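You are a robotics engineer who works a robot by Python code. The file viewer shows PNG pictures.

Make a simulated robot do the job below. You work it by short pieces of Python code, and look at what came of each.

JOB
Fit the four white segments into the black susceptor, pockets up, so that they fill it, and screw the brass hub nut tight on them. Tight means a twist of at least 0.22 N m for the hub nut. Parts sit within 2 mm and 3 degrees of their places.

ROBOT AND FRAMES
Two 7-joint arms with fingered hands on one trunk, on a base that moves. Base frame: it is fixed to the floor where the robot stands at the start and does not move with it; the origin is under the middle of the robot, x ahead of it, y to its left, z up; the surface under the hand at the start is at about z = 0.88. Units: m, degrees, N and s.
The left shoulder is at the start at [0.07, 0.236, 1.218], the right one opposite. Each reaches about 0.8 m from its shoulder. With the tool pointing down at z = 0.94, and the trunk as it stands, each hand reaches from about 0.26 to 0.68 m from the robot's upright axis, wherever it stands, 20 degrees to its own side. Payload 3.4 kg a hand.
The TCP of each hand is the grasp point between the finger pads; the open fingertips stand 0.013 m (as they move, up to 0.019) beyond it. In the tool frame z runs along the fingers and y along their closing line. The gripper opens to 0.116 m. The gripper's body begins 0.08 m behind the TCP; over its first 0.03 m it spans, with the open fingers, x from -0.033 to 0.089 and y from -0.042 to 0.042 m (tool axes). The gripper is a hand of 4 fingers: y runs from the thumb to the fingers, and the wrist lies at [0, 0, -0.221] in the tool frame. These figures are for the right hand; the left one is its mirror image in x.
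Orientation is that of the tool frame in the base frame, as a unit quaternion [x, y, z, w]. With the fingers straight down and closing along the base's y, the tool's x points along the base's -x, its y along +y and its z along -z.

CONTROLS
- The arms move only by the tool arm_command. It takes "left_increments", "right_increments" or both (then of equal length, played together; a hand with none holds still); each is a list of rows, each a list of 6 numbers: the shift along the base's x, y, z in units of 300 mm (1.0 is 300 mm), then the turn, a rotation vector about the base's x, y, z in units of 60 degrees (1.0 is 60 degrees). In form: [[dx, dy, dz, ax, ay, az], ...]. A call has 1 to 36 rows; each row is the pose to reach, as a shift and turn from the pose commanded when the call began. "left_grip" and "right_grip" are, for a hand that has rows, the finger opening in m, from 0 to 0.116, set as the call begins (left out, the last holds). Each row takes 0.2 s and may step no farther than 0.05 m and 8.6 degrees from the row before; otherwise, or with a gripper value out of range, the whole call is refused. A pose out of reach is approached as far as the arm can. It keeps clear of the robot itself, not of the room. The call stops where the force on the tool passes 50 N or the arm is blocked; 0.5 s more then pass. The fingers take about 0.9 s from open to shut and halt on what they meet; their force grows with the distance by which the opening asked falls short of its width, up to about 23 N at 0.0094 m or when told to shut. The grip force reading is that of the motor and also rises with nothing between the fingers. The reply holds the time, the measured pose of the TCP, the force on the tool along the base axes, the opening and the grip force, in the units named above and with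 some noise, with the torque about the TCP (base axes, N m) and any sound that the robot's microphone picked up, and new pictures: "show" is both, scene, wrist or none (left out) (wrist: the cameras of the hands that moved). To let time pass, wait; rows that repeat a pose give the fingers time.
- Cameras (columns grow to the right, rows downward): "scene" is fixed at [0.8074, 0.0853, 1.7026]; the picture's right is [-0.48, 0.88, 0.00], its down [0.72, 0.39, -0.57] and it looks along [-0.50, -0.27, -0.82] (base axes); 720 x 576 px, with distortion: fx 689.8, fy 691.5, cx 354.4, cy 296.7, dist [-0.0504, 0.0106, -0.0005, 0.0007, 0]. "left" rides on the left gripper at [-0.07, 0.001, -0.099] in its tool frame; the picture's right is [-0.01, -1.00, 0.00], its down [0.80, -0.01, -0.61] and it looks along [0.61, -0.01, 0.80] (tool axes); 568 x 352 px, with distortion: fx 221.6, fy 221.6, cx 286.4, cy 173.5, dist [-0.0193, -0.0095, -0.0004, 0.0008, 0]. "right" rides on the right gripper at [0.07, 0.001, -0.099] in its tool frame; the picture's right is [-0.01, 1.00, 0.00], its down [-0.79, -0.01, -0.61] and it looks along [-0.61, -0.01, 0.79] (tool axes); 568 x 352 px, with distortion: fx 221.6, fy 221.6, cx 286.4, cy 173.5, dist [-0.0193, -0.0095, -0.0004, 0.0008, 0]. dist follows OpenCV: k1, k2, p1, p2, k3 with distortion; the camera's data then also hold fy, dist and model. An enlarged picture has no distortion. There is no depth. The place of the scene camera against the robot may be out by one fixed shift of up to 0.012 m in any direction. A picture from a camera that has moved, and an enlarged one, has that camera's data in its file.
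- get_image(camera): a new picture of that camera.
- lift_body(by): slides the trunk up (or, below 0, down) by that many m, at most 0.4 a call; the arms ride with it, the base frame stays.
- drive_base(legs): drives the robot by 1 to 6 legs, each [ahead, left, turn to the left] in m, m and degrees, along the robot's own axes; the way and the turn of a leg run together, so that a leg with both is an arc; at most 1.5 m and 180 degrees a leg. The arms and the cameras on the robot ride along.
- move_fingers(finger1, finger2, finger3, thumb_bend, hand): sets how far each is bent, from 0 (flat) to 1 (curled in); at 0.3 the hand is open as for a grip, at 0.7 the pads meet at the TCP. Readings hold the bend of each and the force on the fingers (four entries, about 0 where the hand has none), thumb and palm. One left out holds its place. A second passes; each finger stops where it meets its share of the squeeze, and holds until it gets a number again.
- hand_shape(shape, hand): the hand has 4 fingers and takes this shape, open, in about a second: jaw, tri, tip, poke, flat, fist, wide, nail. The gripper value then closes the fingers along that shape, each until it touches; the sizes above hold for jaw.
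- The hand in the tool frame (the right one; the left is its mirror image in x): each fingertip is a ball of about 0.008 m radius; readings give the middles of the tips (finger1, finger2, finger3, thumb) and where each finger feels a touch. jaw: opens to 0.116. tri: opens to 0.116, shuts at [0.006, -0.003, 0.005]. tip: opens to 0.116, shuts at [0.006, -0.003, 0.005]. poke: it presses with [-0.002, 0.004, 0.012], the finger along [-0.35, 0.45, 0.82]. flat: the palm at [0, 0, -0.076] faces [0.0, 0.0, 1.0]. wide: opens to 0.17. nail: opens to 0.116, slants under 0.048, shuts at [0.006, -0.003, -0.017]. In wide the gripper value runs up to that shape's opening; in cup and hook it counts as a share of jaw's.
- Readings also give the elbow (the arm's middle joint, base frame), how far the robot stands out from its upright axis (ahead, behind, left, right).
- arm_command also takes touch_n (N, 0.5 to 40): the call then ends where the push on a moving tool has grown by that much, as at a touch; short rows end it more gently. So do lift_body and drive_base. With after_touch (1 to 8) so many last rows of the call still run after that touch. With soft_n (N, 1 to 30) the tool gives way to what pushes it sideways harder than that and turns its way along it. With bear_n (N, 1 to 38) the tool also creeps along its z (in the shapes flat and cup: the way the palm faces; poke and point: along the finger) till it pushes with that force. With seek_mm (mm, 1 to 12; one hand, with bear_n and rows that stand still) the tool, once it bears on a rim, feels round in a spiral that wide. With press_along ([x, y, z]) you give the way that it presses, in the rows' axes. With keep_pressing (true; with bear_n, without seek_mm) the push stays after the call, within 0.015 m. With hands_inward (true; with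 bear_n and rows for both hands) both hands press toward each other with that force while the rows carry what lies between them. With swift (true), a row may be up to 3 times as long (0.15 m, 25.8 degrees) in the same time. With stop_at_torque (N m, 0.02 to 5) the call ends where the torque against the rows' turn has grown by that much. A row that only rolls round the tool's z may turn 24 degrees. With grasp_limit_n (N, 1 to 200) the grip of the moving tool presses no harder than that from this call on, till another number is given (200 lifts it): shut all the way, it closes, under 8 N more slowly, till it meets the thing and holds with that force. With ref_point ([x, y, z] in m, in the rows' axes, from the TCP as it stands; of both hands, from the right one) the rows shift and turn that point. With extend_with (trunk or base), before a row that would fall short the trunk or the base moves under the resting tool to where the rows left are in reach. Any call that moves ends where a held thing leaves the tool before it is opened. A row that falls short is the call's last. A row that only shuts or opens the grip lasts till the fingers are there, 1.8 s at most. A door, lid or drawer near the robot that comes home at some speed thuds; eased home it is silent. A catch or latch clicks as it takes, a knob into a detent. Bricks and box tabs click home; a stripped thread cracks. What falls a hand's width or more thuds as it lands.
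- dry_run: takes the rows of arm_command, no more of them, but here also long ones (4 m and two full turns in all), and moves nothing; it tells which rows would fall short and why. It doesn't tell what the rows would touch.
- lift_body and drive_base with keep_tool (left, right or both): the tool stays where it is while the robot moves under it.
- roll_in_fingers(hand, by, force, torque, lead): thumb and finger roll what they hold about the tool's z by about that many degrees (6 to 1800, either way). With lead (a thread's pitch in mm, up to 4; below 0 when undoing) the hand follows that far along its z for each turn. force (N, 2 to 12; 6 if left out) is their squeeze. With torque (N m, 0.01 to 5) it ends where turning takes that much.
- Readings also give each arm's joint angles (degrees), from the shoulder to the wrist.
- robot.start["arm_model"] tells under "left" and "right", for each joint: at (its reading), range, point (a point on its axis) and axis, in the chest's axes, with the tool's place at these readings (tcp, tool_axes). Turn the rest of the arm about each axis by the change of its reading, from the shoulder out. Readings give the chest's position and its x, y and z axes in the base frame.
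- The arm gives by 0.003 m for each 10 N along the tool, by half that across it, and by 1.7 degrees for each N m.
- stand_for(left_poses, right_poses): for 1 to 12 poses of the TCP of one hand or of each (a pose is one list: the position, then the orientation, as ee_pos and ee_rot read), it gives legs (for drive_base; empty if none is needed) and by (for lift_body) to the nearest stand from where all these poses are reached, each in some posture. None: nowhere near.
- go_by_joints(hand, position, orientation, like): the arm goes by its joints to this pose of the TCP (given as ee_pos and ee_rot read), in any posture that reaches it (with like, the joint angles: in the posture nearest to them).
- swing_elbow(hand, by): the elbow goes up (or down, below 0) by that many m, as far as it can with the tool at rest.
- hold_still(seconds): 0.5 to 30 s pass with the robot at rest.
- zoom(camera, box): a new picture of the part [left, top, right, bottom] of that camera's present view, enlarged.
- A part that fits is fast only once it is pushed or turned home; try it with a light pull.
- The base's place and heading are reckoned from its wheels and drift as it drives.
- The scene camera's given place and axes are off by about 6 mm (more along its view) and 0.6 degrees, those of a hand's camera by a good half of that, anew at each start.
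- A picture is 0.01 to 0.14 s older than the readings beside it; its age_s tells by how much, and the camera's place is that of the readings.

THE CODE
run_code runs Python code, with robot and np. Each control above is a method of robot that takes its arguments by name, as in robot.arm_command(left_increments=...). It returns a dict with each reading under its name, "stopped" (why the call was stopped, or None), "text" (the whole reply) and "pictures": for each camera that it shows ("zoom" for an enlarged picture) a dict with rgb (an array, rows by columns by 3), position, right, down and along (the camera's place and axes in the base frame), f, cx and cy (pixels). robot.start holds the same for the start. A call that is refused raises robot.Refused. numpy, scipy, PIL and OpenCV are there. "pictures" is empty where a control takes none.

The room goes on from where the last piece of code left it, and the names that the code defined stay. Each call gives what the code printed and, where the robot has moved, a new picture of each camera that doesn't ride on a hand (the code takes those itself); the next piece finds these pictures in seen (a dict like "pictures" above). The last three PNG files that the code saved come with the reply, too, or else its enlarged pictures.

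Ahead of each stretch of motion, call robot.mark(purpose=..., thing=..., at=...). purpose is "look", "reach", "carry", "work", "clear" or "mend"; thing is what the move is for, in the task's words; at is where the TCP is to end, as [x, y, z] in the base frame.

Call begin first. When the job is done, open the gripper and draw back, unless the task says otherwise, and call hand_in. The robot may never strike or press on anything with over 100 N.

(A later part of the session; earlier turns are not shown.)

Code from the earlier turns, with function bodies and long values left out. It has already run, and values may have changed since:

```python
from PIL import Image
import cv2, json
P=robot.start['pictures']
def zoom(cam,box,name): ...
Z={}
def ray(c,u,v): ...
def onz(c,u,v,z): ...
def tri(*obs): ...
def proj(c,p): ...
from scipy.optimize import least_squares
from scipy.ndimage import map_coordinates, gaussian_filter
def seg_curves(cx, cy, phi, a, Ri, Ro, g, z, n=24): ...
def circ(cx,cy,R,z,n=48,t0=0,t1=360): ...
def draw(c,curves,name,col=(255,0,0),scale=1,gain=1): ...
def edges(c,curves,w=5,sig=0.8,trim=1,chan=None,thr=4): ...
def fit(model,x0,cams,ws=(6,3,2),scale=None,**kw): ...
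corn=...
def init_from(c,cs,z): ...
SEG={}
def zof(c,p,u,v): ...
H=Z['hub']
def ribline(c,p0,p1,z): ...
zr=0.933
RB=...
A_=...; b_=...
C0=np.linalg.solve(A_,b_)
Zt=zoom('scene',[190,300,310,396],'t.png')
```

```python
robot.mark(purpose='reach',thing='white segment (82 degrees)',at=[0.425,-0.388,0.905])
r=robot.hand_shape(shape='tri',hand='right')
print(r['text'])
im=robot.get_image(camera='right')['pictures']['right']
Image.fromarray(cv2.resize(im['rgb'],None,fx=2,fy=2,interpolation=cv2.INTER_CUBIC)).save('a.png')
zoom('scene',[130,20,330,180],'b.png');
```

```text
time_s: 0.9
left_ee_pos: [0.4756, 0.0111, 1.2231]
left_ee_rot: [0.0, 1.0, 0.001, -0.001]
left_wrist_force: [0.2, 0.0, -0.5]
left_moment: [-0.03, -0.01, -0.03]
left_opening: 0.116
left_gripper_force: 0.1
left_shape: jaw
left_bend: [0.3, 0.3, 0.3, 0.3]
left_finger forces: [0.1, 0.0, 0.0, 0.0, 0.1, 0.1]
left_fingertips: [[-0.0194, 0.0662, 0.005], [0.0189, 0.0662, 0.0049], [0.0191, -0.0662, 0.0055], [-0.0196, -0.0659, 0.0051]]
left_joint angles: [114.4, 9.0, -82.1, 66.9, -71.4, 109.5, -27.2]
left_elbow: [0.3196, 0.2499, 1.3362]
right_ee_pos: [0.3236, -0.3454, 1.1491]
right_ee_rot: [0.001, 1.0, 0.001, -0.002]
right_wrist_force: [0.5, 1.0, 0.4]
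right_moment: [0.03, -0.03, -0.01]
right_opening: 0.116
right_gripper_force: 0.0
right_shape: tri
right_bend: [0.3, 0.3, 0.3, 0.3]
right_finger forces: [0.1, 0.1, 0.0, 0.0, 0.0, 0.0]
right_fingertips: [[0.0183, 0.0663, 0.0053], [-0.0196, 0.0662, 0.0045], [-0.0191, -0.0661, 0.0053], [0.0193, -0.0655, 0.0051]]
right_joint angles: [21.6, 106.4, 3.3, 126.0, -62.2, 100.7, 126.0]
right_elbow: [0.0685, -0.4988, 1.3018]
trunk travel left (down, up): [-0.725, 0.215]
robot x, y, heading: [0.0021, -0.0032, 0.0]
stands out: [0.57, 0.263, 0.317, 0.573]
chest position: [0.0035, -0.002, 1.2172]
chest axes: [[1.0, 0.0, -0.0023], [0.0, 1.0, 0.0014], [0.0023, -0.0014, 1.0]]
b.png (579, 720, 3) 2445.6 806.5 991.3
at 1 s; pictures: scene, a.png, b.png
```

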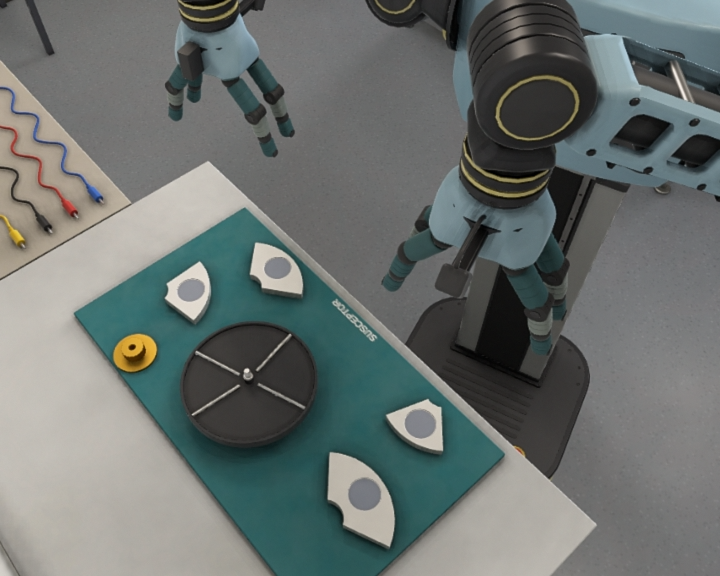

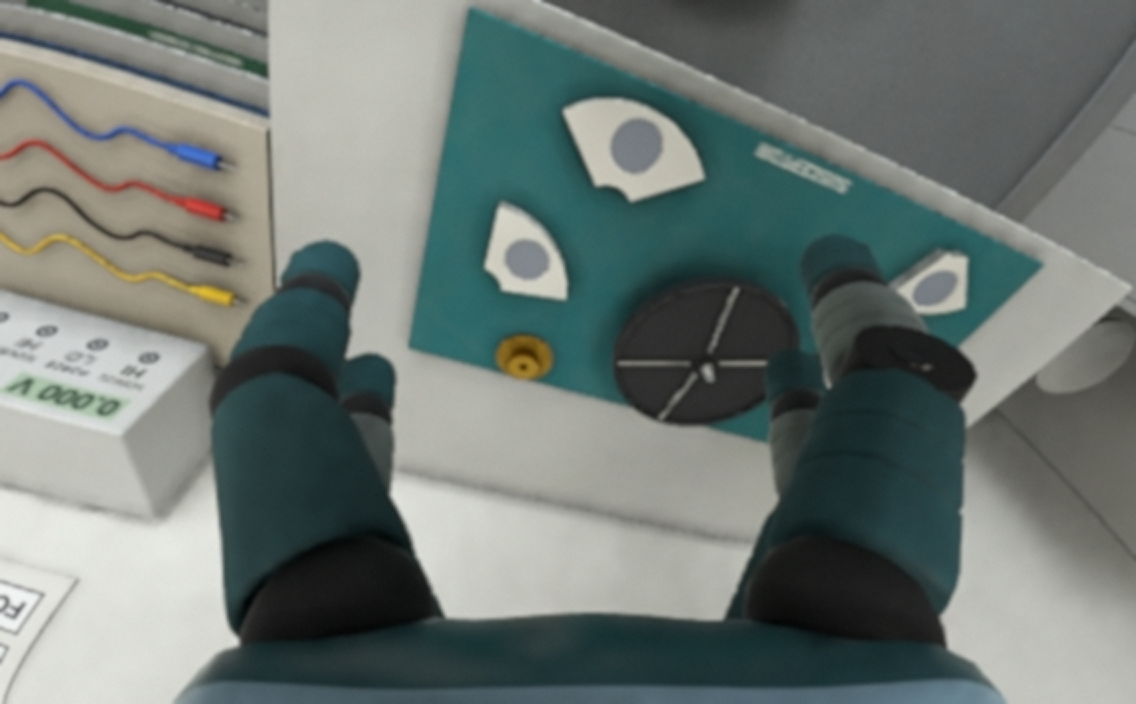

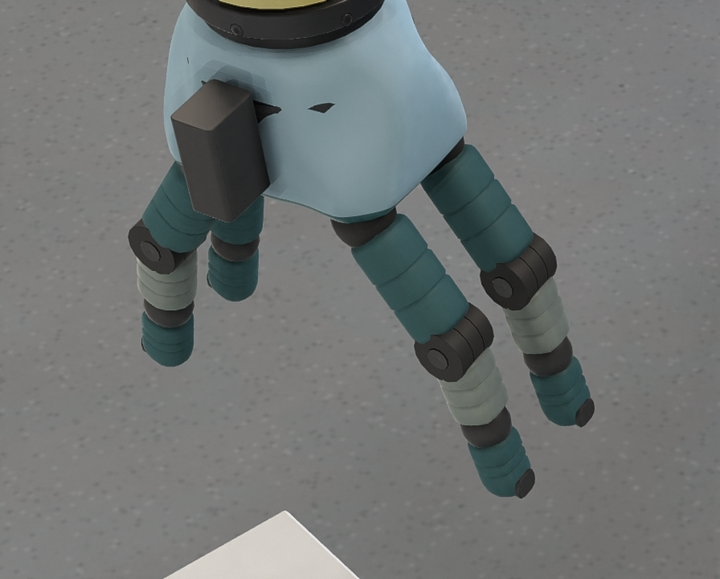

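```python
from scipy.spatial.transform import Rotation as Rot, Slerp
R0=np.diag([-1.,1,-1])
def RY(yaw,tilt=0): return Rot.from_euler('z',yaw,degrees=True).as_matrix()@R0@Rot.from_euler('x',tilt,degrees=True).as_matrix()
def zoom_at(cam,p,half=48,name=None,full=None):
    full=full or robot.get_image(camera=cam)['pictures'][cam]
    u,v=proj(full,p);Hh,W=full['rgb'].shape[:2];hv=half*Hh/W
    u=np.clip(u,half,W-half);v=np.clip(v,hv,Hh-hv)
    z=robot.zoom(camera=cam,box=[int(u-half),int(v-hv),int(u+half),int(v+hv)])['pictures']['zoom']
    if name: Image.fromarray(z['rgb']).save(name)
    return z
def segmid(x,z=0.904,r=0.052): return np.array([x[0]+r*np.cos(np.radians(x[2])),x[1]+r*np.sin(np.radians(x[2])),z])
V0={}
full=robot.get_image(camera='right')['pictures']['right']
V0['s1']=zoom_at('right',segmid(SEG['s1']),48,'a.png',full)
V0['s2']=zoom_at('right',segmid(SEG['s2']),52,'b.png',full)
V0['sus']=zoom_at('right',[0.513,-0.226,0.934],64,'c.png',full)
V0['nut']=zoom_at('right',[0.535,-0.399,0.9],48,None,full)
for k in V0: print(k,V0[k]['position'],V0[k]['right'],V0[k]['along'],V0[k]['f'])
def rows_to(p0,Ra,p1,Rb): 
    return list((np.array(p1)-p0)/0.3)+list(np.degrees(Rot.from_matrix(Rb@Ra.T).as_rotvec())/60)
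p0=np.array(r['right_ee_pos'])
def dry(seq):
    rows=[list((np.array(p)-p0)/0.3)+[0,0,y/60] for p,y in seq]
    print(robot.dry_run(right_increments=rows)['text'])
C=np.array([0.513,-0.226])
def slot(ph,z=0.945): return [C[0]+0.052*np.cos(np.radians(ph)),C[1]+0.052*np.sin(np.radians(ph)),z]
dry([(segmid(SEG['s1']),31),(slot(131),41),(segmid(SEG['s2']),67),(slot(221),131)])
dry([(slot(221),131),(segmid(SEG['s3'],0.98),200),(segmid(SEG['s3']),264),(slot(303),213)])
dry([(segmid(SEG['s4']),60),(slot(33),-57),(segmid(SEG['s3']),-96),(slot(303),-147)])
```

```text
s1 [ 0.254  -0.3466  1.2464] [0.0091 1.     0.0022] [ 0.606  -0.0037 -0.7955] 1290.8
s2 [ 0.254  -0.3466  1.2464] [0.0091 1.     0.0022] [ 0.606  -0.0037 -0.7955] 1191.8
sus [ 0.254  -0.3466  1.2464] [0.0091 1.     0.0022] [ 0.606  -0.0037 -0.7955] 975.7
nut [ 0.254  -0.3466  1.2464] [0.0091 1.     0.0022] [ 0.606  -0.0037 -0.7955] 1290.8
every row is in reach
right fingertips at the last pose, as now bent (base frame): [[0.436, -0.318, 0.94], [0.411, -0.289, 0.94], [0.511, -0.203, 0.94], [0.536, -0.231, 0.94]]
right hand would fall short: row 2, 3, 4 (row 2: joint 1, 2 at its end (1 is at the shoulder); short by 0.122 m and 34.0 degrees; another posture of the arm reaches the last pose; with extend_with the robot looks for a place from which the rows are in reach)
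right fingertips at the last pose, as now bent (base frame): [[0.593, -0.315, 0.94], [0.561, -0.336, 0.94], [0.489, -0.225, 0.94], [0.521, -0.204, 0.94]]
right hand would fall short: row 1, 2, 3, 4 (row 1: joint 1, 2 at its end (1 is at the shoulder); short by 0.16 m and 20.0 degrees; another posture of the arm reaches the last pose; with extend_with the robot looks for a place from which the rows are in reach)
right fingertips at the last pose, as now bent (base frame): [[0.593, -0.315, 0.94], [0.561, -0.336, 0.94], [0.489, -0.225, 0.94], [0.521, -0.204, 0.94]]
at 1 s; pictures: scene, a.png, b.png, c.png
```

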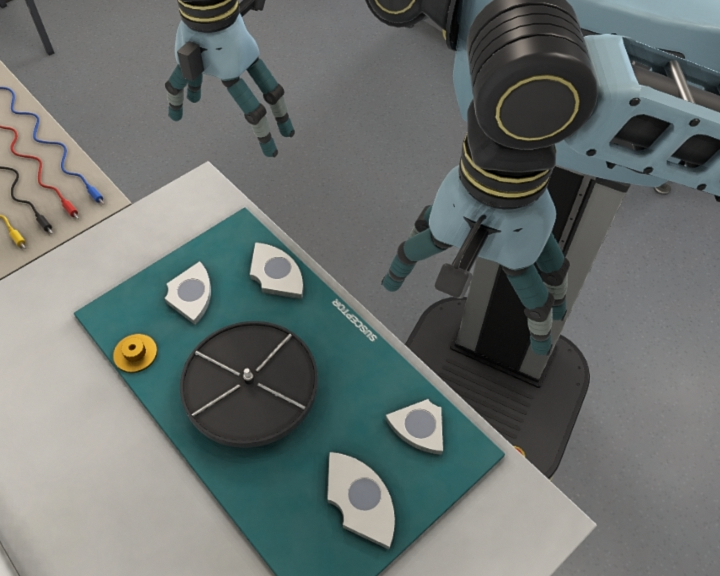

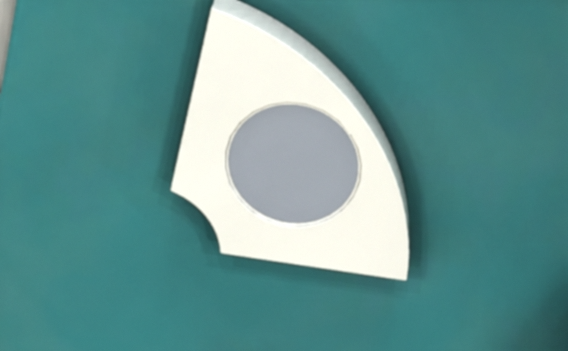

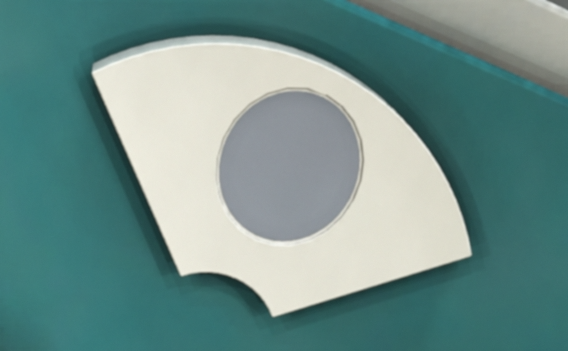

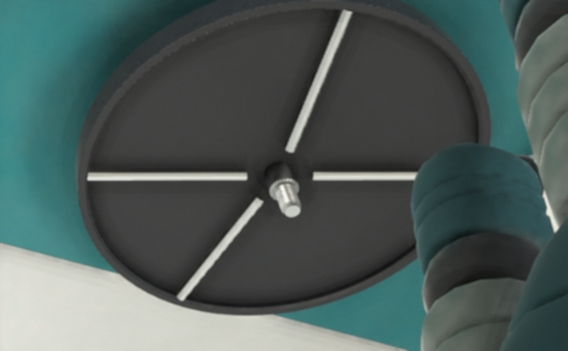

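```python
pl=np.array(r['left_ee_pos'])
def dry2(seq,lp=(0.36,0.30,1.20)):
    seq=[(p0,0)]+seq
    rows=[list((np.array(p)-p0)/0.3)+[0,0,y/60] for p,y in seq]
    lr=[list((np.array(lp)-pl)/0.3)+[0,0,0]]*len(rows)
    print(robot.dry_run(right_increments=rows,left_increments=lr)['text'].split('\n')[0])
dry2([(segmid(SEG['s4']),60)])
dry2([(segmid(SEG['s4']),60),(slot(33),-57)])
dry2([(segmid(SEG['s4']),60),(slot(33),-57),(segmid(SEG['s3']),-96),(slot(303),-147)])
dry2([(slot(221),131),(segmid(SEG['s3'],0.98),200),(segmid(SEG['s3']),264),(slot(303),213)])
AM=robot.start['arm_model']['right']
def fk(q,AM=AM):
    Rm=np.eye(3);t=np.zeros(3);pts=[]
    for i in range(7):
        a=np.array(AM['axis'][i]);p=np.array(AM['point'][i]);pts.append(Rm@p+t)
        Ri=Rot.from_rotvec(a/np.linalg.norm(a)*np.radians(q[i]-AM['at'][i])).as_matrix()
        t=Rm@(p-Ri@p)+t;Rm=Rm@Ri
    off=np.array([0.0034,-0.002,1.2172])
    return Rm@np.array(AM['tcp'])+t+off,Rm@np.array(AM['tool_axes']).T,np.array(pts)+off
def ik(p,Rm,q0):
    lo,hi=np.array(AM['range']).T
    def res(q):
        a,b,_=fk(q);return np.r_[(a-p)*1000,np.degrees(Rot.from_matrix(b@Rm.T).as_rotvec())*5,(q-q0)*0.01]
    lo=lo.copy();hi=hi.copy();lo[6]=-720;hi[6]=720
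    s=least_squares(res,np.clip(q0,lo+.1,hi-.1),bounds=(lo,hi));return s.x,np.abs(s.fun[:6]).max()
q=np.array(AM['at'])
for nm,p,y in [('s1',segmid(SEG['s1']),31),('b1',slot(131),41),('s2',segmid(SEG['s2']),67),('b2',slot(221),131),('s4',segmid(SEG['s4']),60),('b4',slot(33),-57),('s3',segmid(SEG['s3']),-96),('b3',slot(303),-147)]:
    q,e=ik(np.array(p),RY(y),q);print(nm,np.round(q),round(e,2),fk(q)[2][3])
```

```text
right hand would fall short: row 2 (row 2: joint 1, 2 at its end (1 is at the shoulder); short by 0.161 m and 21.0 degrees; another posture of the arm reaches the last pose; with extend_with the robot looks for a place from which the rows are in reach)
right hand would fall short: row 2, 3 (row 2: joint 1, 2 at its end (1 is at the shoulder); short by 0.161 m and 21.0 degrees; another posture of the arm reaches the last pose; with extend_with the robot looks for a place from which the rows are in reach)
right hand would fall short: row 2, 3, 4, 5 (row 2: joint 1, 2 at its end (1 is at the shoulder); short by 0.161 m and 21.0 degrees; another posture of the arm reaches the last pose; with extend_with the robot looks for a place from which the rows are in reach)
right hand would fall short: row 3, 4, 5 (row 3: joint 1, 2 at its end (1 is at the shoulder); short by 0.122 m and 34.0 degrees; another posture of the arm reaches the last pose; with extend_with the robot looks for a place from which the rows are in reach)
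s1 [  24.   70.  -30.  105. -109.   91.   83.] 0.0 [ 0.138  -0.4883  1.1304]
b1 [  49.   36.  -47.  100. -120.  109.   95.] 0.0 [ 0.2601 -0.381   1.0804]
s2 [  35.   83.  -53.  132. -106.   81.   71.] 0.0 [ 0.1164 -0.5053  1.1825]
b2 [  58.   54.  -60.  102. -107.   97.    1.] 0.0 [ 0.232  -0.4435  1.1359]
s4 [  67.    2.  -64.   51. -123.   93.   73.] 0.0 [ 0.3286 -0.2221  1.1233]
b4 [  51.   19.  -33.   76. -140.  112.  174.] 0.0 [ 0.2905 -0.3117  1.0707]
s3 [  39.    2.  -45.   90. -149.  115.  237.] 0.0 [ 0.2608 -0.2265  1.0193]
b3 [  45.   26.  -24.   82. -141.  115.  256.] 0.0 [ 0.2665 -0.3455  1.0584]
at 1 s; pictures: scene
```

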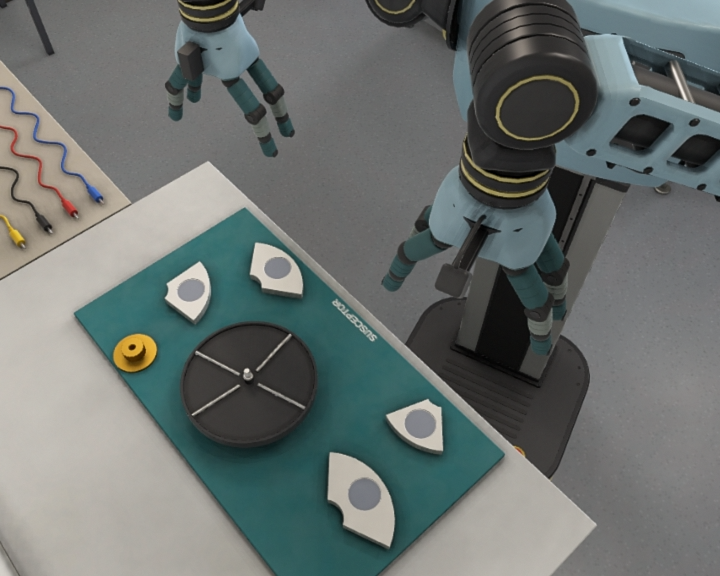

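```python
ST={'right':{'p':np.array([0.3238,-0.3455,1.149]),'R':RY(0)},'left':{'p':np.array([0.4756,0.0109,1.2231]),'R':RY(0)}}
LOG=[]
def brief(r,h='right'):
    q=Rot.from_quat(r[h+'_ee_rot']).as_matrix()
    print('t',r['time_s'],'stop',r['stopped'],'pos',r[h+'_ee_pos'],'yaw %.2f'%(np.degrees(np.arctan2(q[1,1],q[0,1]))-90),'z-axis',q[:,2],'F',r[h+'_wrist_force'],'M',r[h+'_moment'])
    print('  open',r[h+'_opening'],'gf',r[h+'_gripper_force'],'ff',r[h+'_finger forces'],'bend',r[h+'_bend'],'\n  tips',r[h+'_fingertips'],'\n  q',r[h+'_joint angles'])
    known=('time_s','left_','right_','trunk travel','robot x','stands out','chest ')
    for ln in r['text'].split('\n'):
        if not ln.startswith(known) or 'touch' in ln: print('  >',ln)
def path_rows(h,wps,step=0.035,astep=7.0,n=None,ease=True):
    # wps: list of (pos, yaw-unwrapped delta rotation or matrix); returns rows + final pose
    P=[ST[h]['p']]+[np.array(w[0],float) for w in wps];Rs=[ST[h]['R']]+[w[1] for w in wps]
    dense=[]
    for i in range(len(P)-1):
        rv=Rot.from_matrix(Rs[i+1]@Rs[i].T).as_rotvec()
        cost=max(np.linalg.norm(P[i+1]-P[i])/step,np.degrees(np.linalg.norm(rv))/astep,1e-3)
        dense.append((P[i],P[i+1],Rs[i],rv,cost))
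    tot=sum(d[4] for d in dense)
    N=n or max(1,int(np.ceil(tot*(1.2 if ease else 1)-1e-6)))
    u=np.arange(1,N+1)/N
    if ease and N>2: u=0.6*u+0.4*(3*u*u-2*u**3)
    rows=[];prev=np.zeros(3)
    for s in u*tot:
        for a,b,Ra,rv,c in dense:
            if s<=c+1e-9: break
            s-=c
        f=min(s/c,1);p=a+f*(b-a);Rm=Rot.from_rotvec(rv*f).as_matrix()@Ra
        v=Rot.from_matrix(Rm@ST[h]['R'].T).as_rotvec();nv=np.linalg.norm(v)
        if nv>1e-6:
            alt=v*(1-2*np.pi/nv)
            if np.linalg.norm(alt-prev)<np.linalg.norm(v-prev): v=alt
        prev=v
        rows.append([float(x) for x in np.r_[(p-ST[h]['p'])/0.3,np.degrees(v)/60]])
    return rows,P[-1],Rs[-1]
def sync(r,h='right'):
    ST[h]['p']=np.array(r[h+'_ee_pos']);ST[h]['R']=Rot.from_quat(r[h+'_ee_rot']).as_matrix()
def move(wps,h='right',grip=None,step=0.035,astep=7.0,n=None,ease=True,extra=0,dry=False,quiet=False,**kw):
    rows,p,Rm=path_rows(h,wps,step,astep,n,ease);rows+=[rows[-1]]*extra
    if dry: print(len(rows),robot.dry_run(**{h+'_increments':rows})['text'].split('\n')[0]);return
    a={h+'_increments':rows};a.update(kw)
    if grip is not None:a[h+'_grip']=grip
    r=robot.arm_command(**a);LOG.append(r)
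    ST[h]['p'],ST[h]['R']=p,Rm
    if r['stopped'] or 'bear_n' in kw or np.linalg.norm(np.array(r[h+'_ee_pos'])-p)>0.004:
        ST[h]['p']=np.array(r[h+'_ee_pos']);print('(resynced position)')
    if not quiet: brief(r,h)
    return r
def show(c,name,s=2): Image.fromarray(cv2.resize(c['rgb'],None,fx=s,fy=s,interpolation=cv2.INTER_CUBIC)).save(name)
g1=segmid(SEG['s1'])+[-0.002,-0.001,0]
robot.mark(purpose='reach',thing='white segment (82 degrees)',at=[float(g1[0]),float(g1[1]),0.905])
r=move([([g1[0],g1[1],0.955],RY(31))],grip=0.068)
full=robot.get_image(camera='right')['pictures']['right'];show(full,'a.png')
V1={'full':full}
V1['s1']=zoom_at('right',segmid(SEG['s1']),110,'b.png',full)
zoom('scene',[110,150,290,330],'c.png');
```

```text
t 3.3 stop None pos [0.424, -0.3904, 0.9533] yaw 30.96 z-axis [-0.0025  0.0014 -1.    ] F [-0.2, 0.0, -0.1] M [0.0, 0.01, 0.02]
  open 0.0686 gf 0.1 ff [0.0, 0.0, 0.0, 0.0, 0.0, 0.0] bend [0.47, 0.47, 0.47, 0.47] 
  tips [[0.019, 0.0418, 0.0051], [-0.0191, 0.0417, 0.0048], [-0.0183, -0.0418, 0.0056], [0.0191, -0.0412, 0.0054]] 
  q [-34.8, 113.7, 16.3, 108.0, -76.7, 65.1, 84.5]
  > right joints allow a turn about the tool's z of: [90.0, -250.0]
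c.png (579, 720, 3) 2203.9 856.8 471.4
at 3 s; pictures: scene, a.png, b.png, c.png
```

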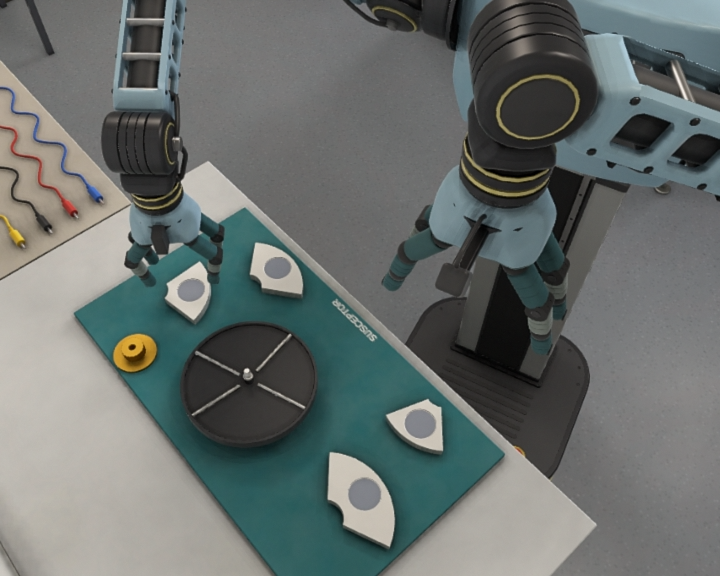

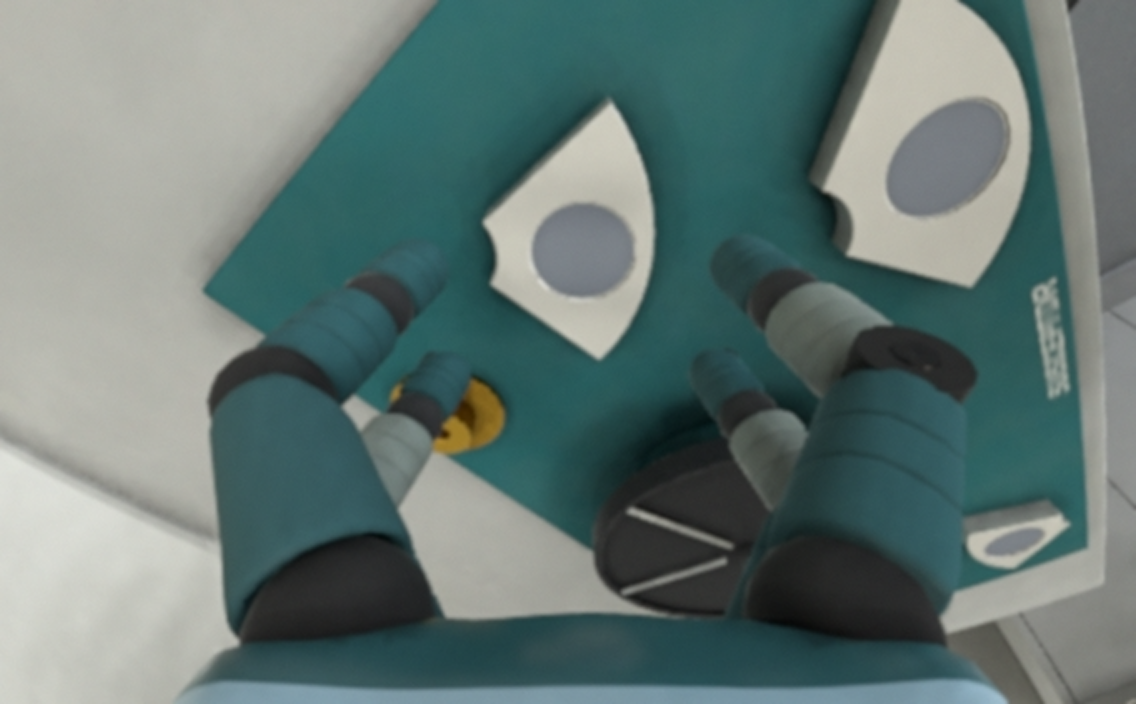

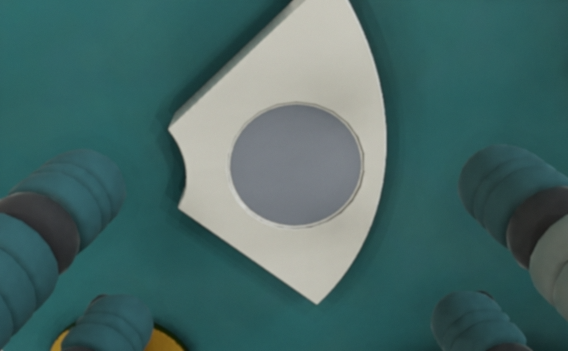

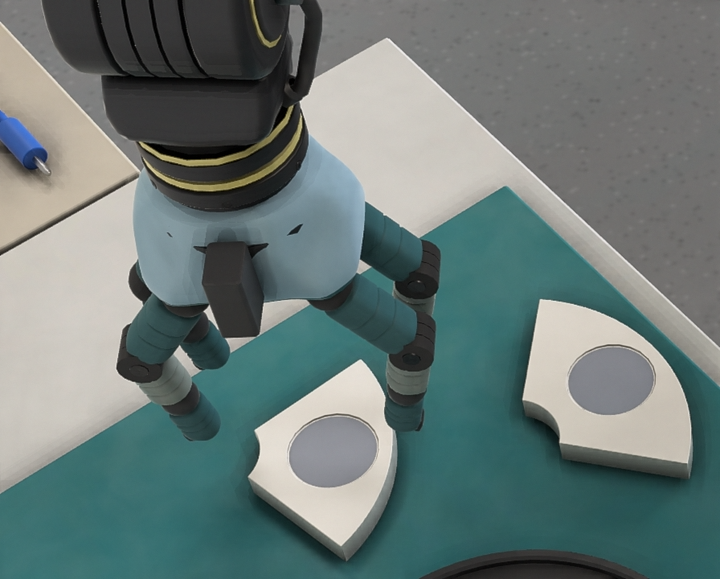

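```python
print('cam in scene at start',proj(P['scene'],P['right']['position']),proj(P['scene'],P['left']['position']))
V1['s1']=zoom_at('right',segmid(SEG['s1']),125,None,full)
V1['s2']=zoom_at('right',segmid(SEG['s2'])+[-0.005,0,0],135,'a.png',full)
V1['f1']=zoom('right',[330,100,500,260],'b.png')
V1['th']=zoom('right',[90,100,260,260],'c.png')
V1['sus']=zoom_at('right',[0.52,-0.27,0.934],60,None,full)
print({k:v for k,v in full.items() if k!='rgb'})
```

```text
cam in scene at start [252.0634  19.1879] [440.5908 289.5865]
b.png (351, 568, 3) 470.4 3.2 160.6
c.png (351, 568, 3) 472.0 528.0 160.7
{'position': array([ 0.3639, -0.4265,  1.051 ]), 'right': array([-0.5077,  0.8615,  0.0008]), 'down': array([0.6858, 0.4035, 0.6057]), 'along': array([ 0.5215,  0.3081, -0.7957]), 'f': 221.6, 'cx': 286.4, 'cy': 173.5, 'fy': 221.6, 'dist': array([-0.0193, -0.0095, -0.0004,  0.0008,  0.    ]), 'model': 'radial', 'age_s': 0.054}
at 3 s; pictures: a.png, b.png, c.png
```

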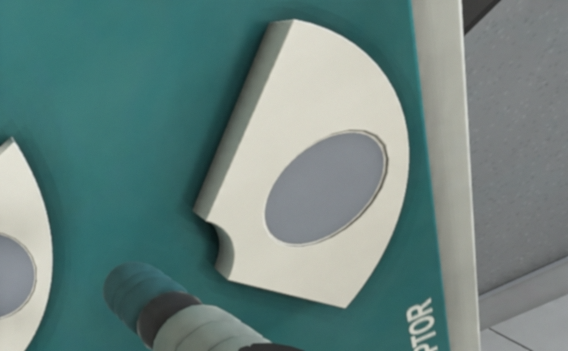

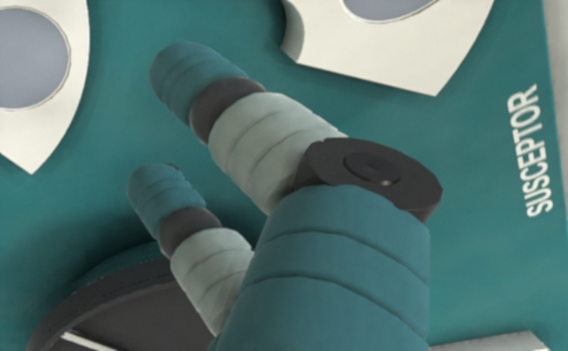

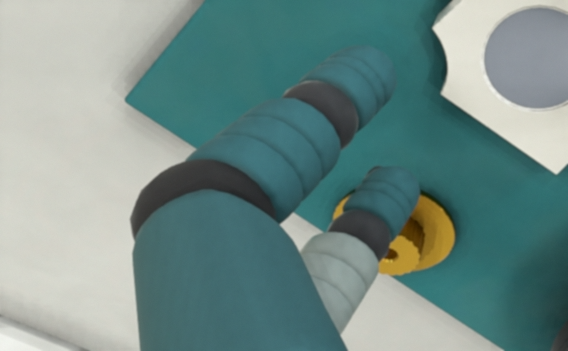

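```python
def camR(c): 
    M=np.c_[c['right'],c['down'],c['along']];U,_,Vt=np.linalg.svd(M);return U@Vt
ms=[]
for c,p,qq in [(P['right'],robot.start['right_ee_pos'],robot.start['right_ee_rot']),(V0['s1'],[0.3236,-0.3454,1.1491],[0.001,1,0.001,-0.002]),(full,r['right_ee_pos'],r['right_ee_rot'])]:
    Rt=Rot.from_quat(qq).as_matrix();ms.append((Rt.T@(c['position']-np.array(p)),Rt.T@camR(c)));print(ms[-1][0],ms[-1][1].T.ravel())
Mt=np.mean([m[0] for m in ms],0);MR=Rot.from_matrix([m[1] for m in ms]).mean().as_matrix()
def toolpose(c):
    Rt=camR(c)@MR.T;return np.array(c['position'])-Rt@Mt,Rt
def corr(c,d):
    c2=dict(c);Rc=camR(c);c2['position']=np.array(c['position'])+Rc@d[:3];Rn=Rc@Rot.from_rotvec(d[3:]).as_matrix()
    c2['right'],c2['down'],c2['along']=Rn.T;return c2
def intool(c,u,v,x):
    p,Rt=toolpose(c);o,d=ray(c,u,v);o=Rt.T@(o-p);d=Rt.T@d;return o+d*(x-o[0])/d[0]
for nm,c,uv,x in [('tip f1',V1['f1'],(183,75),.019),('dip f1',V1['f1'],(229,114),.019),('knuckle',V1['f1'],(372,168),.031),('tip f2',V1['f1'],(153,189),-.019),('dip f2',V1['f1'],(190,236),-.019),('tip th',V1['th'],(363,79),.019),('dip th',V1['th'],(321,118),.019),('tip f3',V1['th'],(393,192),-.019),('dip f3',V1['th'],(360,238),-.019)]:
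    print(nm,intool(c,*uv,x))
def sphere_sil(c,ctr,rad,n=40):
    v=ctr-np.array(c['position']);D=np.linalg.norm(v);v/=D
    a=np.cross(v,np.array(c['down']));a/=np.linalg.norm(a);b=np.cross(v,a);t=np.linspace(0,2*np.pi,n)
    return ctr-v*rad*rad/D+rad*np.sqrt(1-(rad/D)**2)*(np.cos(t)[:,None]*a+np.sin(t)[:,None]*b)
p,Rt=toolpose(full)
for k,nm in (('f1','a.png'),('th','b.png')):
    draw(V1[k],[sphere_sil(V1[k],p+Rt@np.array(t),0.008) for t in r['right_fingertips']],nm,scale=2,gain=1.4)
draw(V1['s1'],seg_curves(*SEG['s1'],0.904),'c.png',scale=2)
```

```text
[ 0.0701 -0.001  -0.097 ] [-0.0071  1.      0.0007 -0.7924 -0.0052 -0.61   -0.61   -0.0049  0.7924]
[ 0.07   -0.0011 -0.097 ] [-0.007   1.     -0.0002 -0.793  -0.0057 -0.6092 -0.6092 -0.0041  0.793 ]
[ 0.0702  0.0002 -0.0976] [-0.0079  1.      0.0016 -0.7948 -0.0053 -0.6068 -0.6068 -0.0061  0.7948]
tip f1 [0.019  0.0407 0.0017]
dip f1 [ 0.019   0.0449 -0.0154]
knuckle [ 0.031   0.0479 -0.0483]
tip f2 [-0.019   0.0417  0.0051]
dip f2 [-0.019   0.0465 -0.0132]
tip th [ 0.019  -0.0392  0.0007]
dip th [ 0.019  -0.0431 -0.016 ]
tip f3 [-0.019  -0.04    0.0046]
dip f3 [-0.019  -0.0445 -0.0133]
at 3 s; pictures: a.png, b.png, c.png
```

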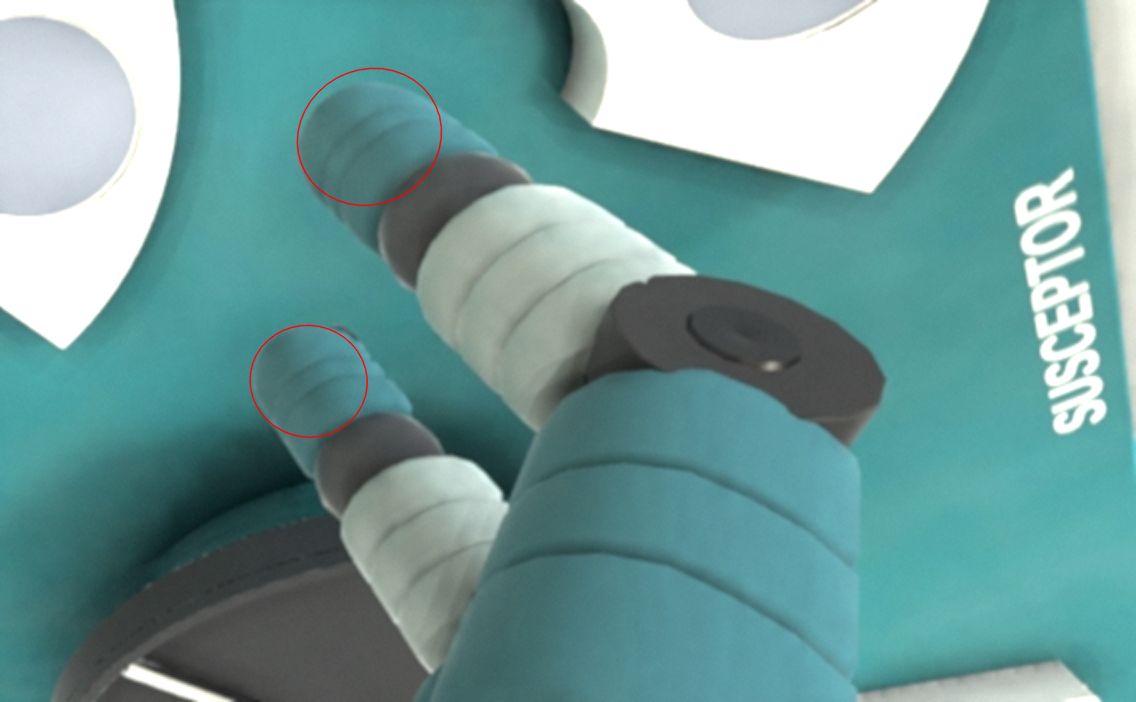

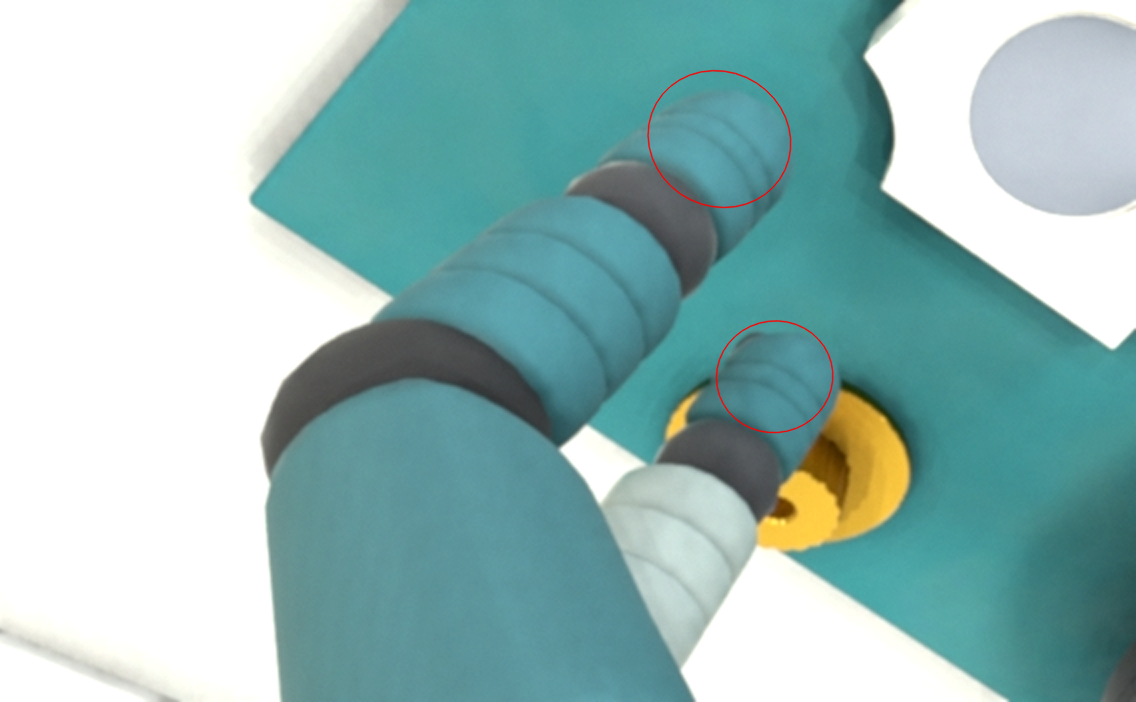

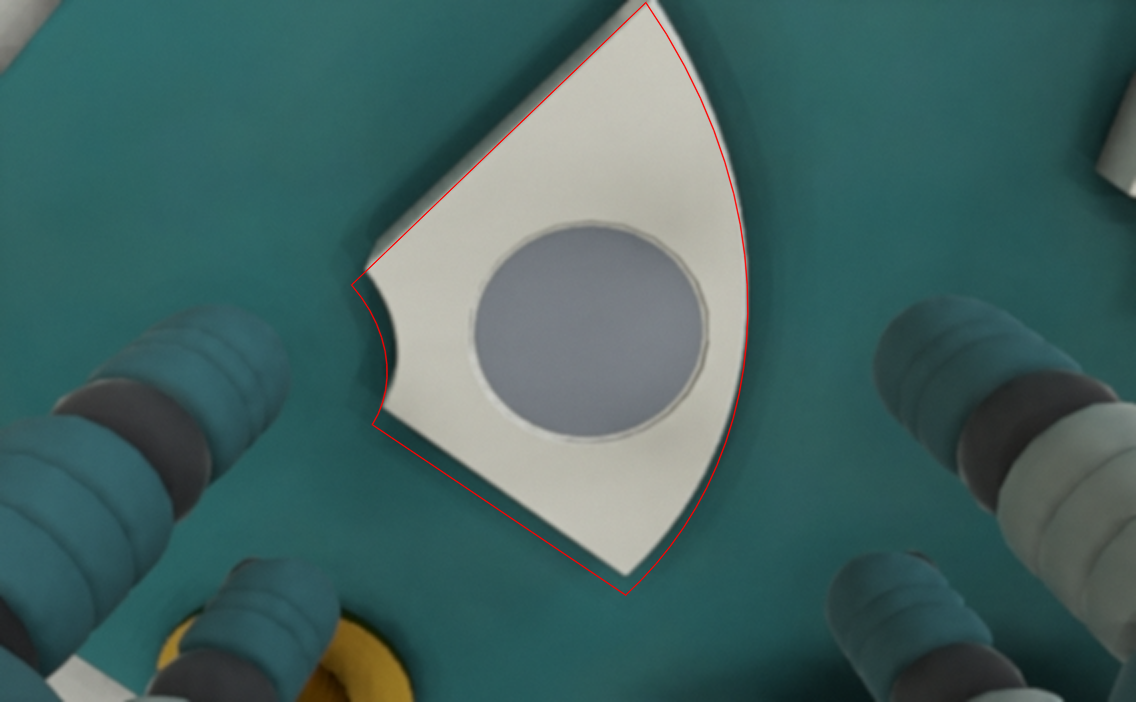

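```python
ANG={'s1':82,'s2':98,'s3':66,'s4':114}
RIB={'A':0,'B':-98,'C':180,'D':66}   # relative to rib A
def segc(k,pose,z,sh): return seg_curves(pose[0],pose[1],pose[2],ANG[k],sh[0],sh[1],sh[2],z)
def rib_curves(cx,cy,a0,z,keys='ABCD'):
    rr=np.linspace(0.017,0.078,14)
    return [np.c_[cx+rr*np.cos(np.radians(a0+RIB[k])),cy+rr*np.sin(np.radians(a0+RIB[k])),np.full(14,z)] for k in keys]
def ridges(c,curves,w):
    G=gaussian_filter(c['rgb'].astype(float).mean(2),0.6);out=[]
    for i,cu in enumerate(curves):
        uv=proj(c,cu);tg=np.gradient(uv,axis=0);tg/=np.linalg.norm(tg,axis=1)[:,None];nr=np.c_[-tg[:,1],tg[:,0]]
        for j in range(len(cu)):
            pxmm=c['f']/((cu[j]-c['position'])@c['along'])/1000
            W=w+3.5*pxmm
            s=np.arange(-W,W,0.2);q=uv[j]+s[:,None]*nr[j]
            if q.min()<1 or q[:,0].max()>G.shape[1]-2 or q[:,1].max()>G.shape[0]-2: continue
            v=map_coordinates(G,[q[:,1],q[:,0]],order=1);lo=max(v[0],v[-1])
            if v.max()-lo<50 or abs(v[0]-v[-1])>25: continue
            m=np.where(v>(v.max()+lo)/2*0.9+0.1*lo)[0];wd=(s[m[-1]]-s[m[0]])/pxmm
            if wd>5 or wd<1.2: continue
            out.append((i,j,uv[j]+(s[m[0]]+s[m[-1]])/2*nr[j],nr[j]))
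    return out
# parameter vector
X=dict(dr=np.zeros(6),ds=np.zeros(6),zs=np.array([0.903]),sh=np.array([0.0223,0.0805,0.0026]),sus=np.array([0.5154,-0.2243,-90.07,0.933]))
for k in ANG: X[k]=SEG[k][:3].copy()
def model(X,what):
    if what=='sus': return rib_curves(*X['sus'])
    return segc(what,X[what],X['zs'][0],X['sh'])
OBS=[]  # (picture, camera key, what, edges)
def add_obs(c,ck,what,shift_search=40,name=None,X0=None):
    cc=corr(c,X[ck]);cu=model(X,what)
    if what=='sus':
        x=X['sus'].copy()
        for w in (shift_search/3,5,2):
            e=ridges(cc,rib_curves(*x),w)
            f=lambda y:np.array([(proj(cc,rib_curves(*y,x[3])[i])[j]-p)@n for i,j,p,n in e]+[(y[k]-X['sus'][k])*(10 if k<2 else .01) for k in range(3)])
            x[:3]=least_squares(f,x[:3],loss='soft_l1',x_scale=[.001,.001,1]).x
        e=ridges(cc,rib_curves(*x),2);cu=rib_curves(*x)
    else:
        m=lambda y:segc(what,y[:3],y[3],X['sh'])
        x=np.r_[X[what],X['zs']] if X0 is None else X0
        x,med,n=fit(m,x,[cc],ws=(14,8,4,2));cu=m(x);e=edges(cc,cu,w=2)
        uv=[proj(cc,q) for q in cu];e=[a for a in e if abs((uv[a[0]][a[1]]-a[2])@a[3])<0.8]
    print(what,ck,x,len(e))
    if name: draw(cc,cu,name,scale=2)
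    OBS.append((c,ck,what,e))
for k in ANG: add_obs(Z[k],'ds',k)
add_obs(Z['hub'],'ds','sus')
add_obs(V0['s1'],'dr','s1',X0=np.r_[X['s1']+[-.002,.001,0],.905],name='a.png');add_obs(V0['s2'],'dr','s2');add_obs(V0['sus'],'dr','sus',name='b.png')
add_obs(V1['s1'],'dr','s1');add_obs(V1['s2'],'dr','s2',name='c.png')
```

```text
s1 ds [  0.454   -0.4325 121.0847   0.9058] 58
s2 ds [  0.3831  -0.3212 156.6055   0.9045] 60
s3 ds [ 0.4    -0.0075 -6.3463  0.9043] 60
s4 ds [  0.6143  -0.0591 150.3071   0.907 ] 59
sus ds [  0.5154  -0.2243 -90.0676   0.933 ] 42
s1 dr [  0.453   -0.4339 120.5644   0.898 ] 60
s2 dr [  0.3823  -0.3232 155.1976   0.9012] 29
sus dr [  0.5132  -0.2276 -90.5374   0.933 ] 50
s1 dr [  0.4523  -0.4332 120.4258   0.8983] 59
s2 dr [  0.3832  -0.3206 155.9327   0.8978] 60
at 3 s; pictures: a.png, b.png, c.png
```

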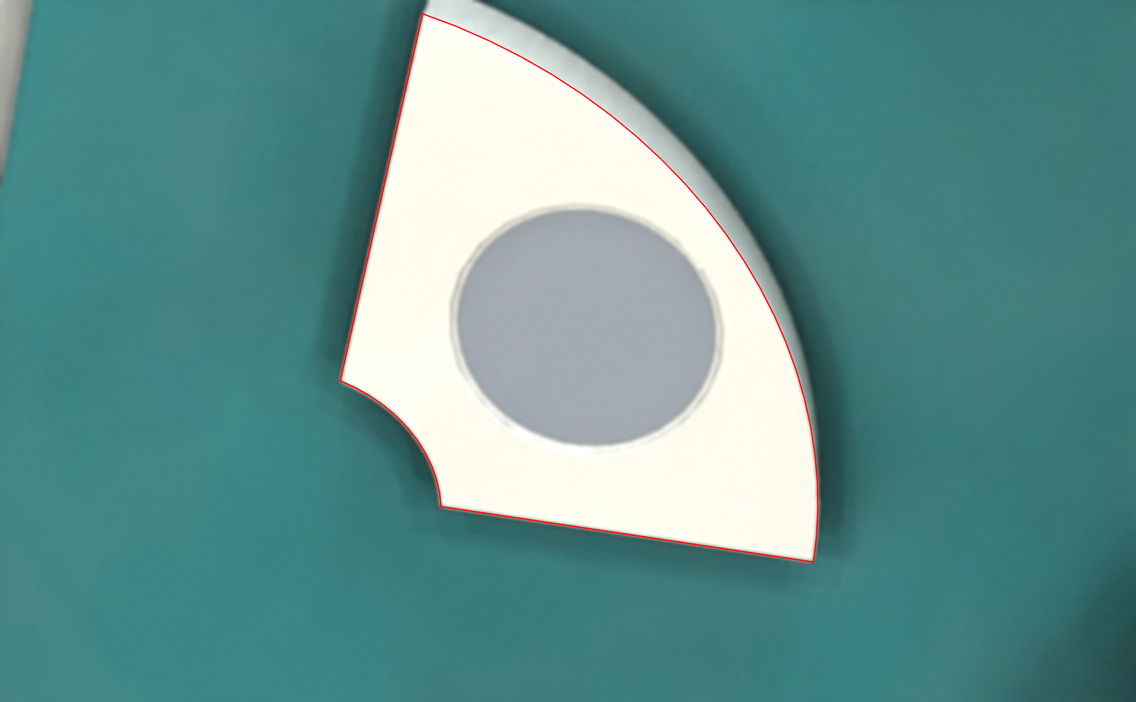

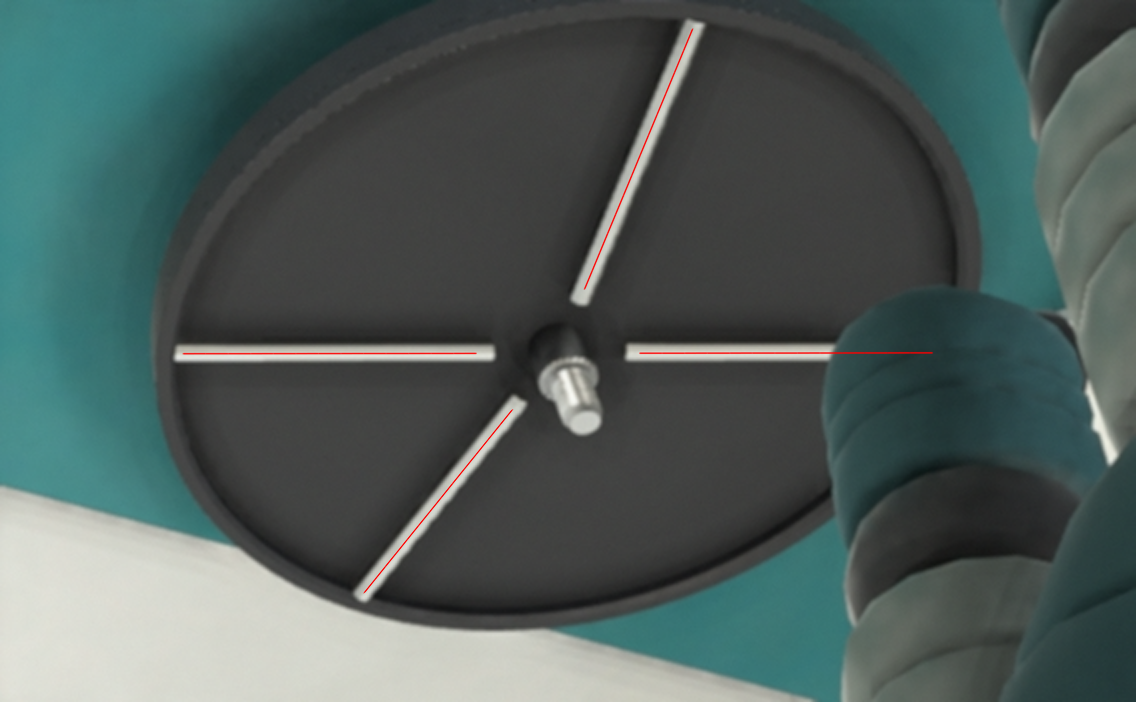

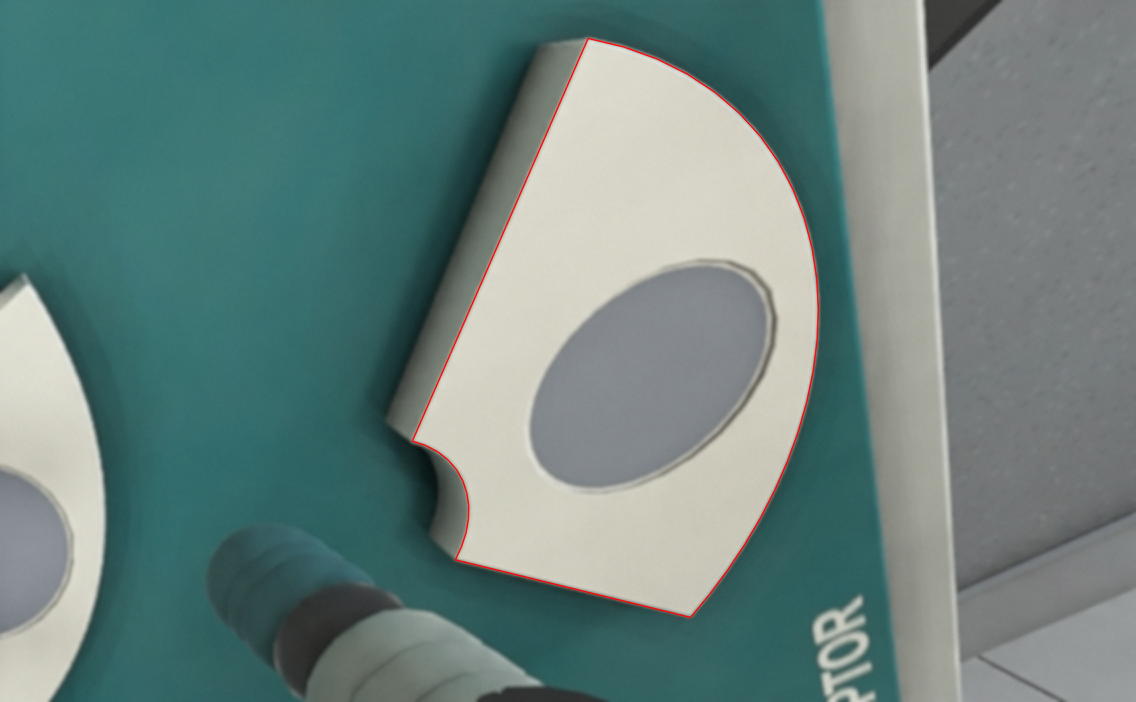

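```python
del OBS[6]
EXTRA=[]
def bundle(verbose=True):
    keys=list(X);sz=[len(X[k]) for k in keys]
    def unpack(v):
        o={};i=0
        for k,n in zip(keys,sz):o[k]=v[i:i+n];i+=n
        return o
    pre=[(np.array([a[0] for a in e]),np.array([a[1] for a in e]),np.array([a[2] for a in e]),np.array([a[3] for a in e])) for c,ck,w,e in OBS]
    def res(v,split=False):
        Y=unpack(v);out=[]
        for (c,ck,w,e),(I,J,Pp,Nn) in zip(OBS,pre):
            cu=model(Y,w);pts=np.array([cu[i][j] for i,j in zip(I,J)])
            cc=corr(c,Y[ck]);pxmm=cc['f']/((pts-cc['position'])@cc['along'])/1000
            out.append(((proj(cc,pts)-Pp)*Nn).sum(1)/pxmm/0.3)
        if split: return out
        out+=[Y['dr'][:3]/0.003,Y['dr'][3:]/np.radians(.35),Y['ds'][:3]/0.009,Y['ds'][3:]/np.radians(.6)]
        out+=[np.atleast_1d(f(Y)) for f in EXTRA]
        return np.concatenate(out)
    s=least_squares(res,np.concatenate([X[k] for k in keys]),loss='soft_l1',x_scale='jac')
    X.update(unpack(s.x));sd=unpack(np.sqrt(np.diag(np.linalg.pinv(s.jac.T@s.jac))))
    if verbose:
        for k in keys: print(k,X[k],'+-',sd[k])
        print('rms mm',[round(float(np.sqrt((a**2).mean())*0.3),2) for a in res(s.x,True)])
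bundle(False)
add_obs(V0['s2'],'dr','s2');add_obs(V1['sus'],'dr','sus',shift_search=15,name='a.png')
bundle()
PIN=np.array([-0.019,0,0.005])   # pinch point of finger2 and finger3 in the tool frame
def RT(yaw,th):  # wrist leans toward the heading yaw
    return Rot.from_euler('z',yaw,degrees=True).as_matrix()@Rot.from_euler('y',th,degrees=True).as_matrix()@R0
def pose(pp,yaw,th=30): Rm=RT(yaw,th);return (np.array(pp)-Rm@PIN,Rm)
print(RT(0,30)@np.array([0,0,-1]),RT(0,30)@np.array([.019,0,.005]),RT(0,30)@PIN)
def along(x,s,z): return np.array([x[0]+s*np.cos(np.radians(x[2])),x[1]+s*np.sin(np.radians(x[2])),z])
def bay(k): return np.array([X['sus'][0],X['sus'][1],X['sus'][2]+{'s1':221,'s2':311,'s3':33,'s4':123}[k]])
print([bay(k) for k in ANG])
move([pose(along(X['s1'],.0514,.92),31),pose(along(X['s1'],.0514,.895),31),pose(along(X['s1'],.0514,.985),31),pose(along(bay('s1'),.0514,.985),41),pose(along(bay('s1'),.0514,.94),41)],dry=True)
```

```text
s2 dr [  0.3817  -0.3234 155.3776   0.903 ] 30
sus dr [  0.5171  -0.2242 -90.4753   0.929 ] 5
dr [-0.0004  0.0009 -0.0006  0.0023  0.003  -0.0016] +- [0.0012 0.002  0.0025 0.0014 0.0032 0.0042]
ds [-0.0074  0.0067  0.0102  0.0036  0.0066  0.0045] +- [0.0026 0.0025 0.0027 0.0018 0.0031 0.0044]
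zs [0.8997] +- [0.0031]
sh [0.0222 0.0802 0.0027] +- [0.0002 0.0002 0.0001]
sus [  0.5159  -0.2251 -90.451    0.9295] +- [0.0006 0.0006 0.3041 0.0031]
s1 [  0.4522  -0.433  120.7071] +- [0.0013 0.0006 0.309 ]
s2 [  0.383   -0.3214 156.0856] +- [0.0009 0.0006 0.3067]
s3 [ 0.4019 -0.0098 -6.7578] +- [0.0012 0.0007 0.3375]
s4 [  0.6141  -0.0631 149.8425] +- [0.0009 0.001  0.3142]
rms mm [0.04, 0.06, 0.05, 0.02, 0.03, 0.06, 0.05, 0.07, 0.07, 0.67, 0.12]
[0.5   0.    0.866] [-0.019   0.      0.0052] [ 0.014   0.     -0.0138]
[array([  0.5159,  -0.2251, 130.549 ]), array([  0.5159,  -0.2251, 220.549 ]), array([  0.5159,  -0.2251, -57.451 ]), array([ 0.5159, -0.2251, 32.549 ])]
18 right hand would fall short: row 14, 15, 16, 17, 18 (row 14: joint 1, 2 at its end (1 is at the shoulder); short by 0.032 m and 1.0 degrees; another posture of the arm reaches the last pose; with extend_with the robot looks for a place from which the rows are in reach)
at 3 s; pictures: scene, a.png
```

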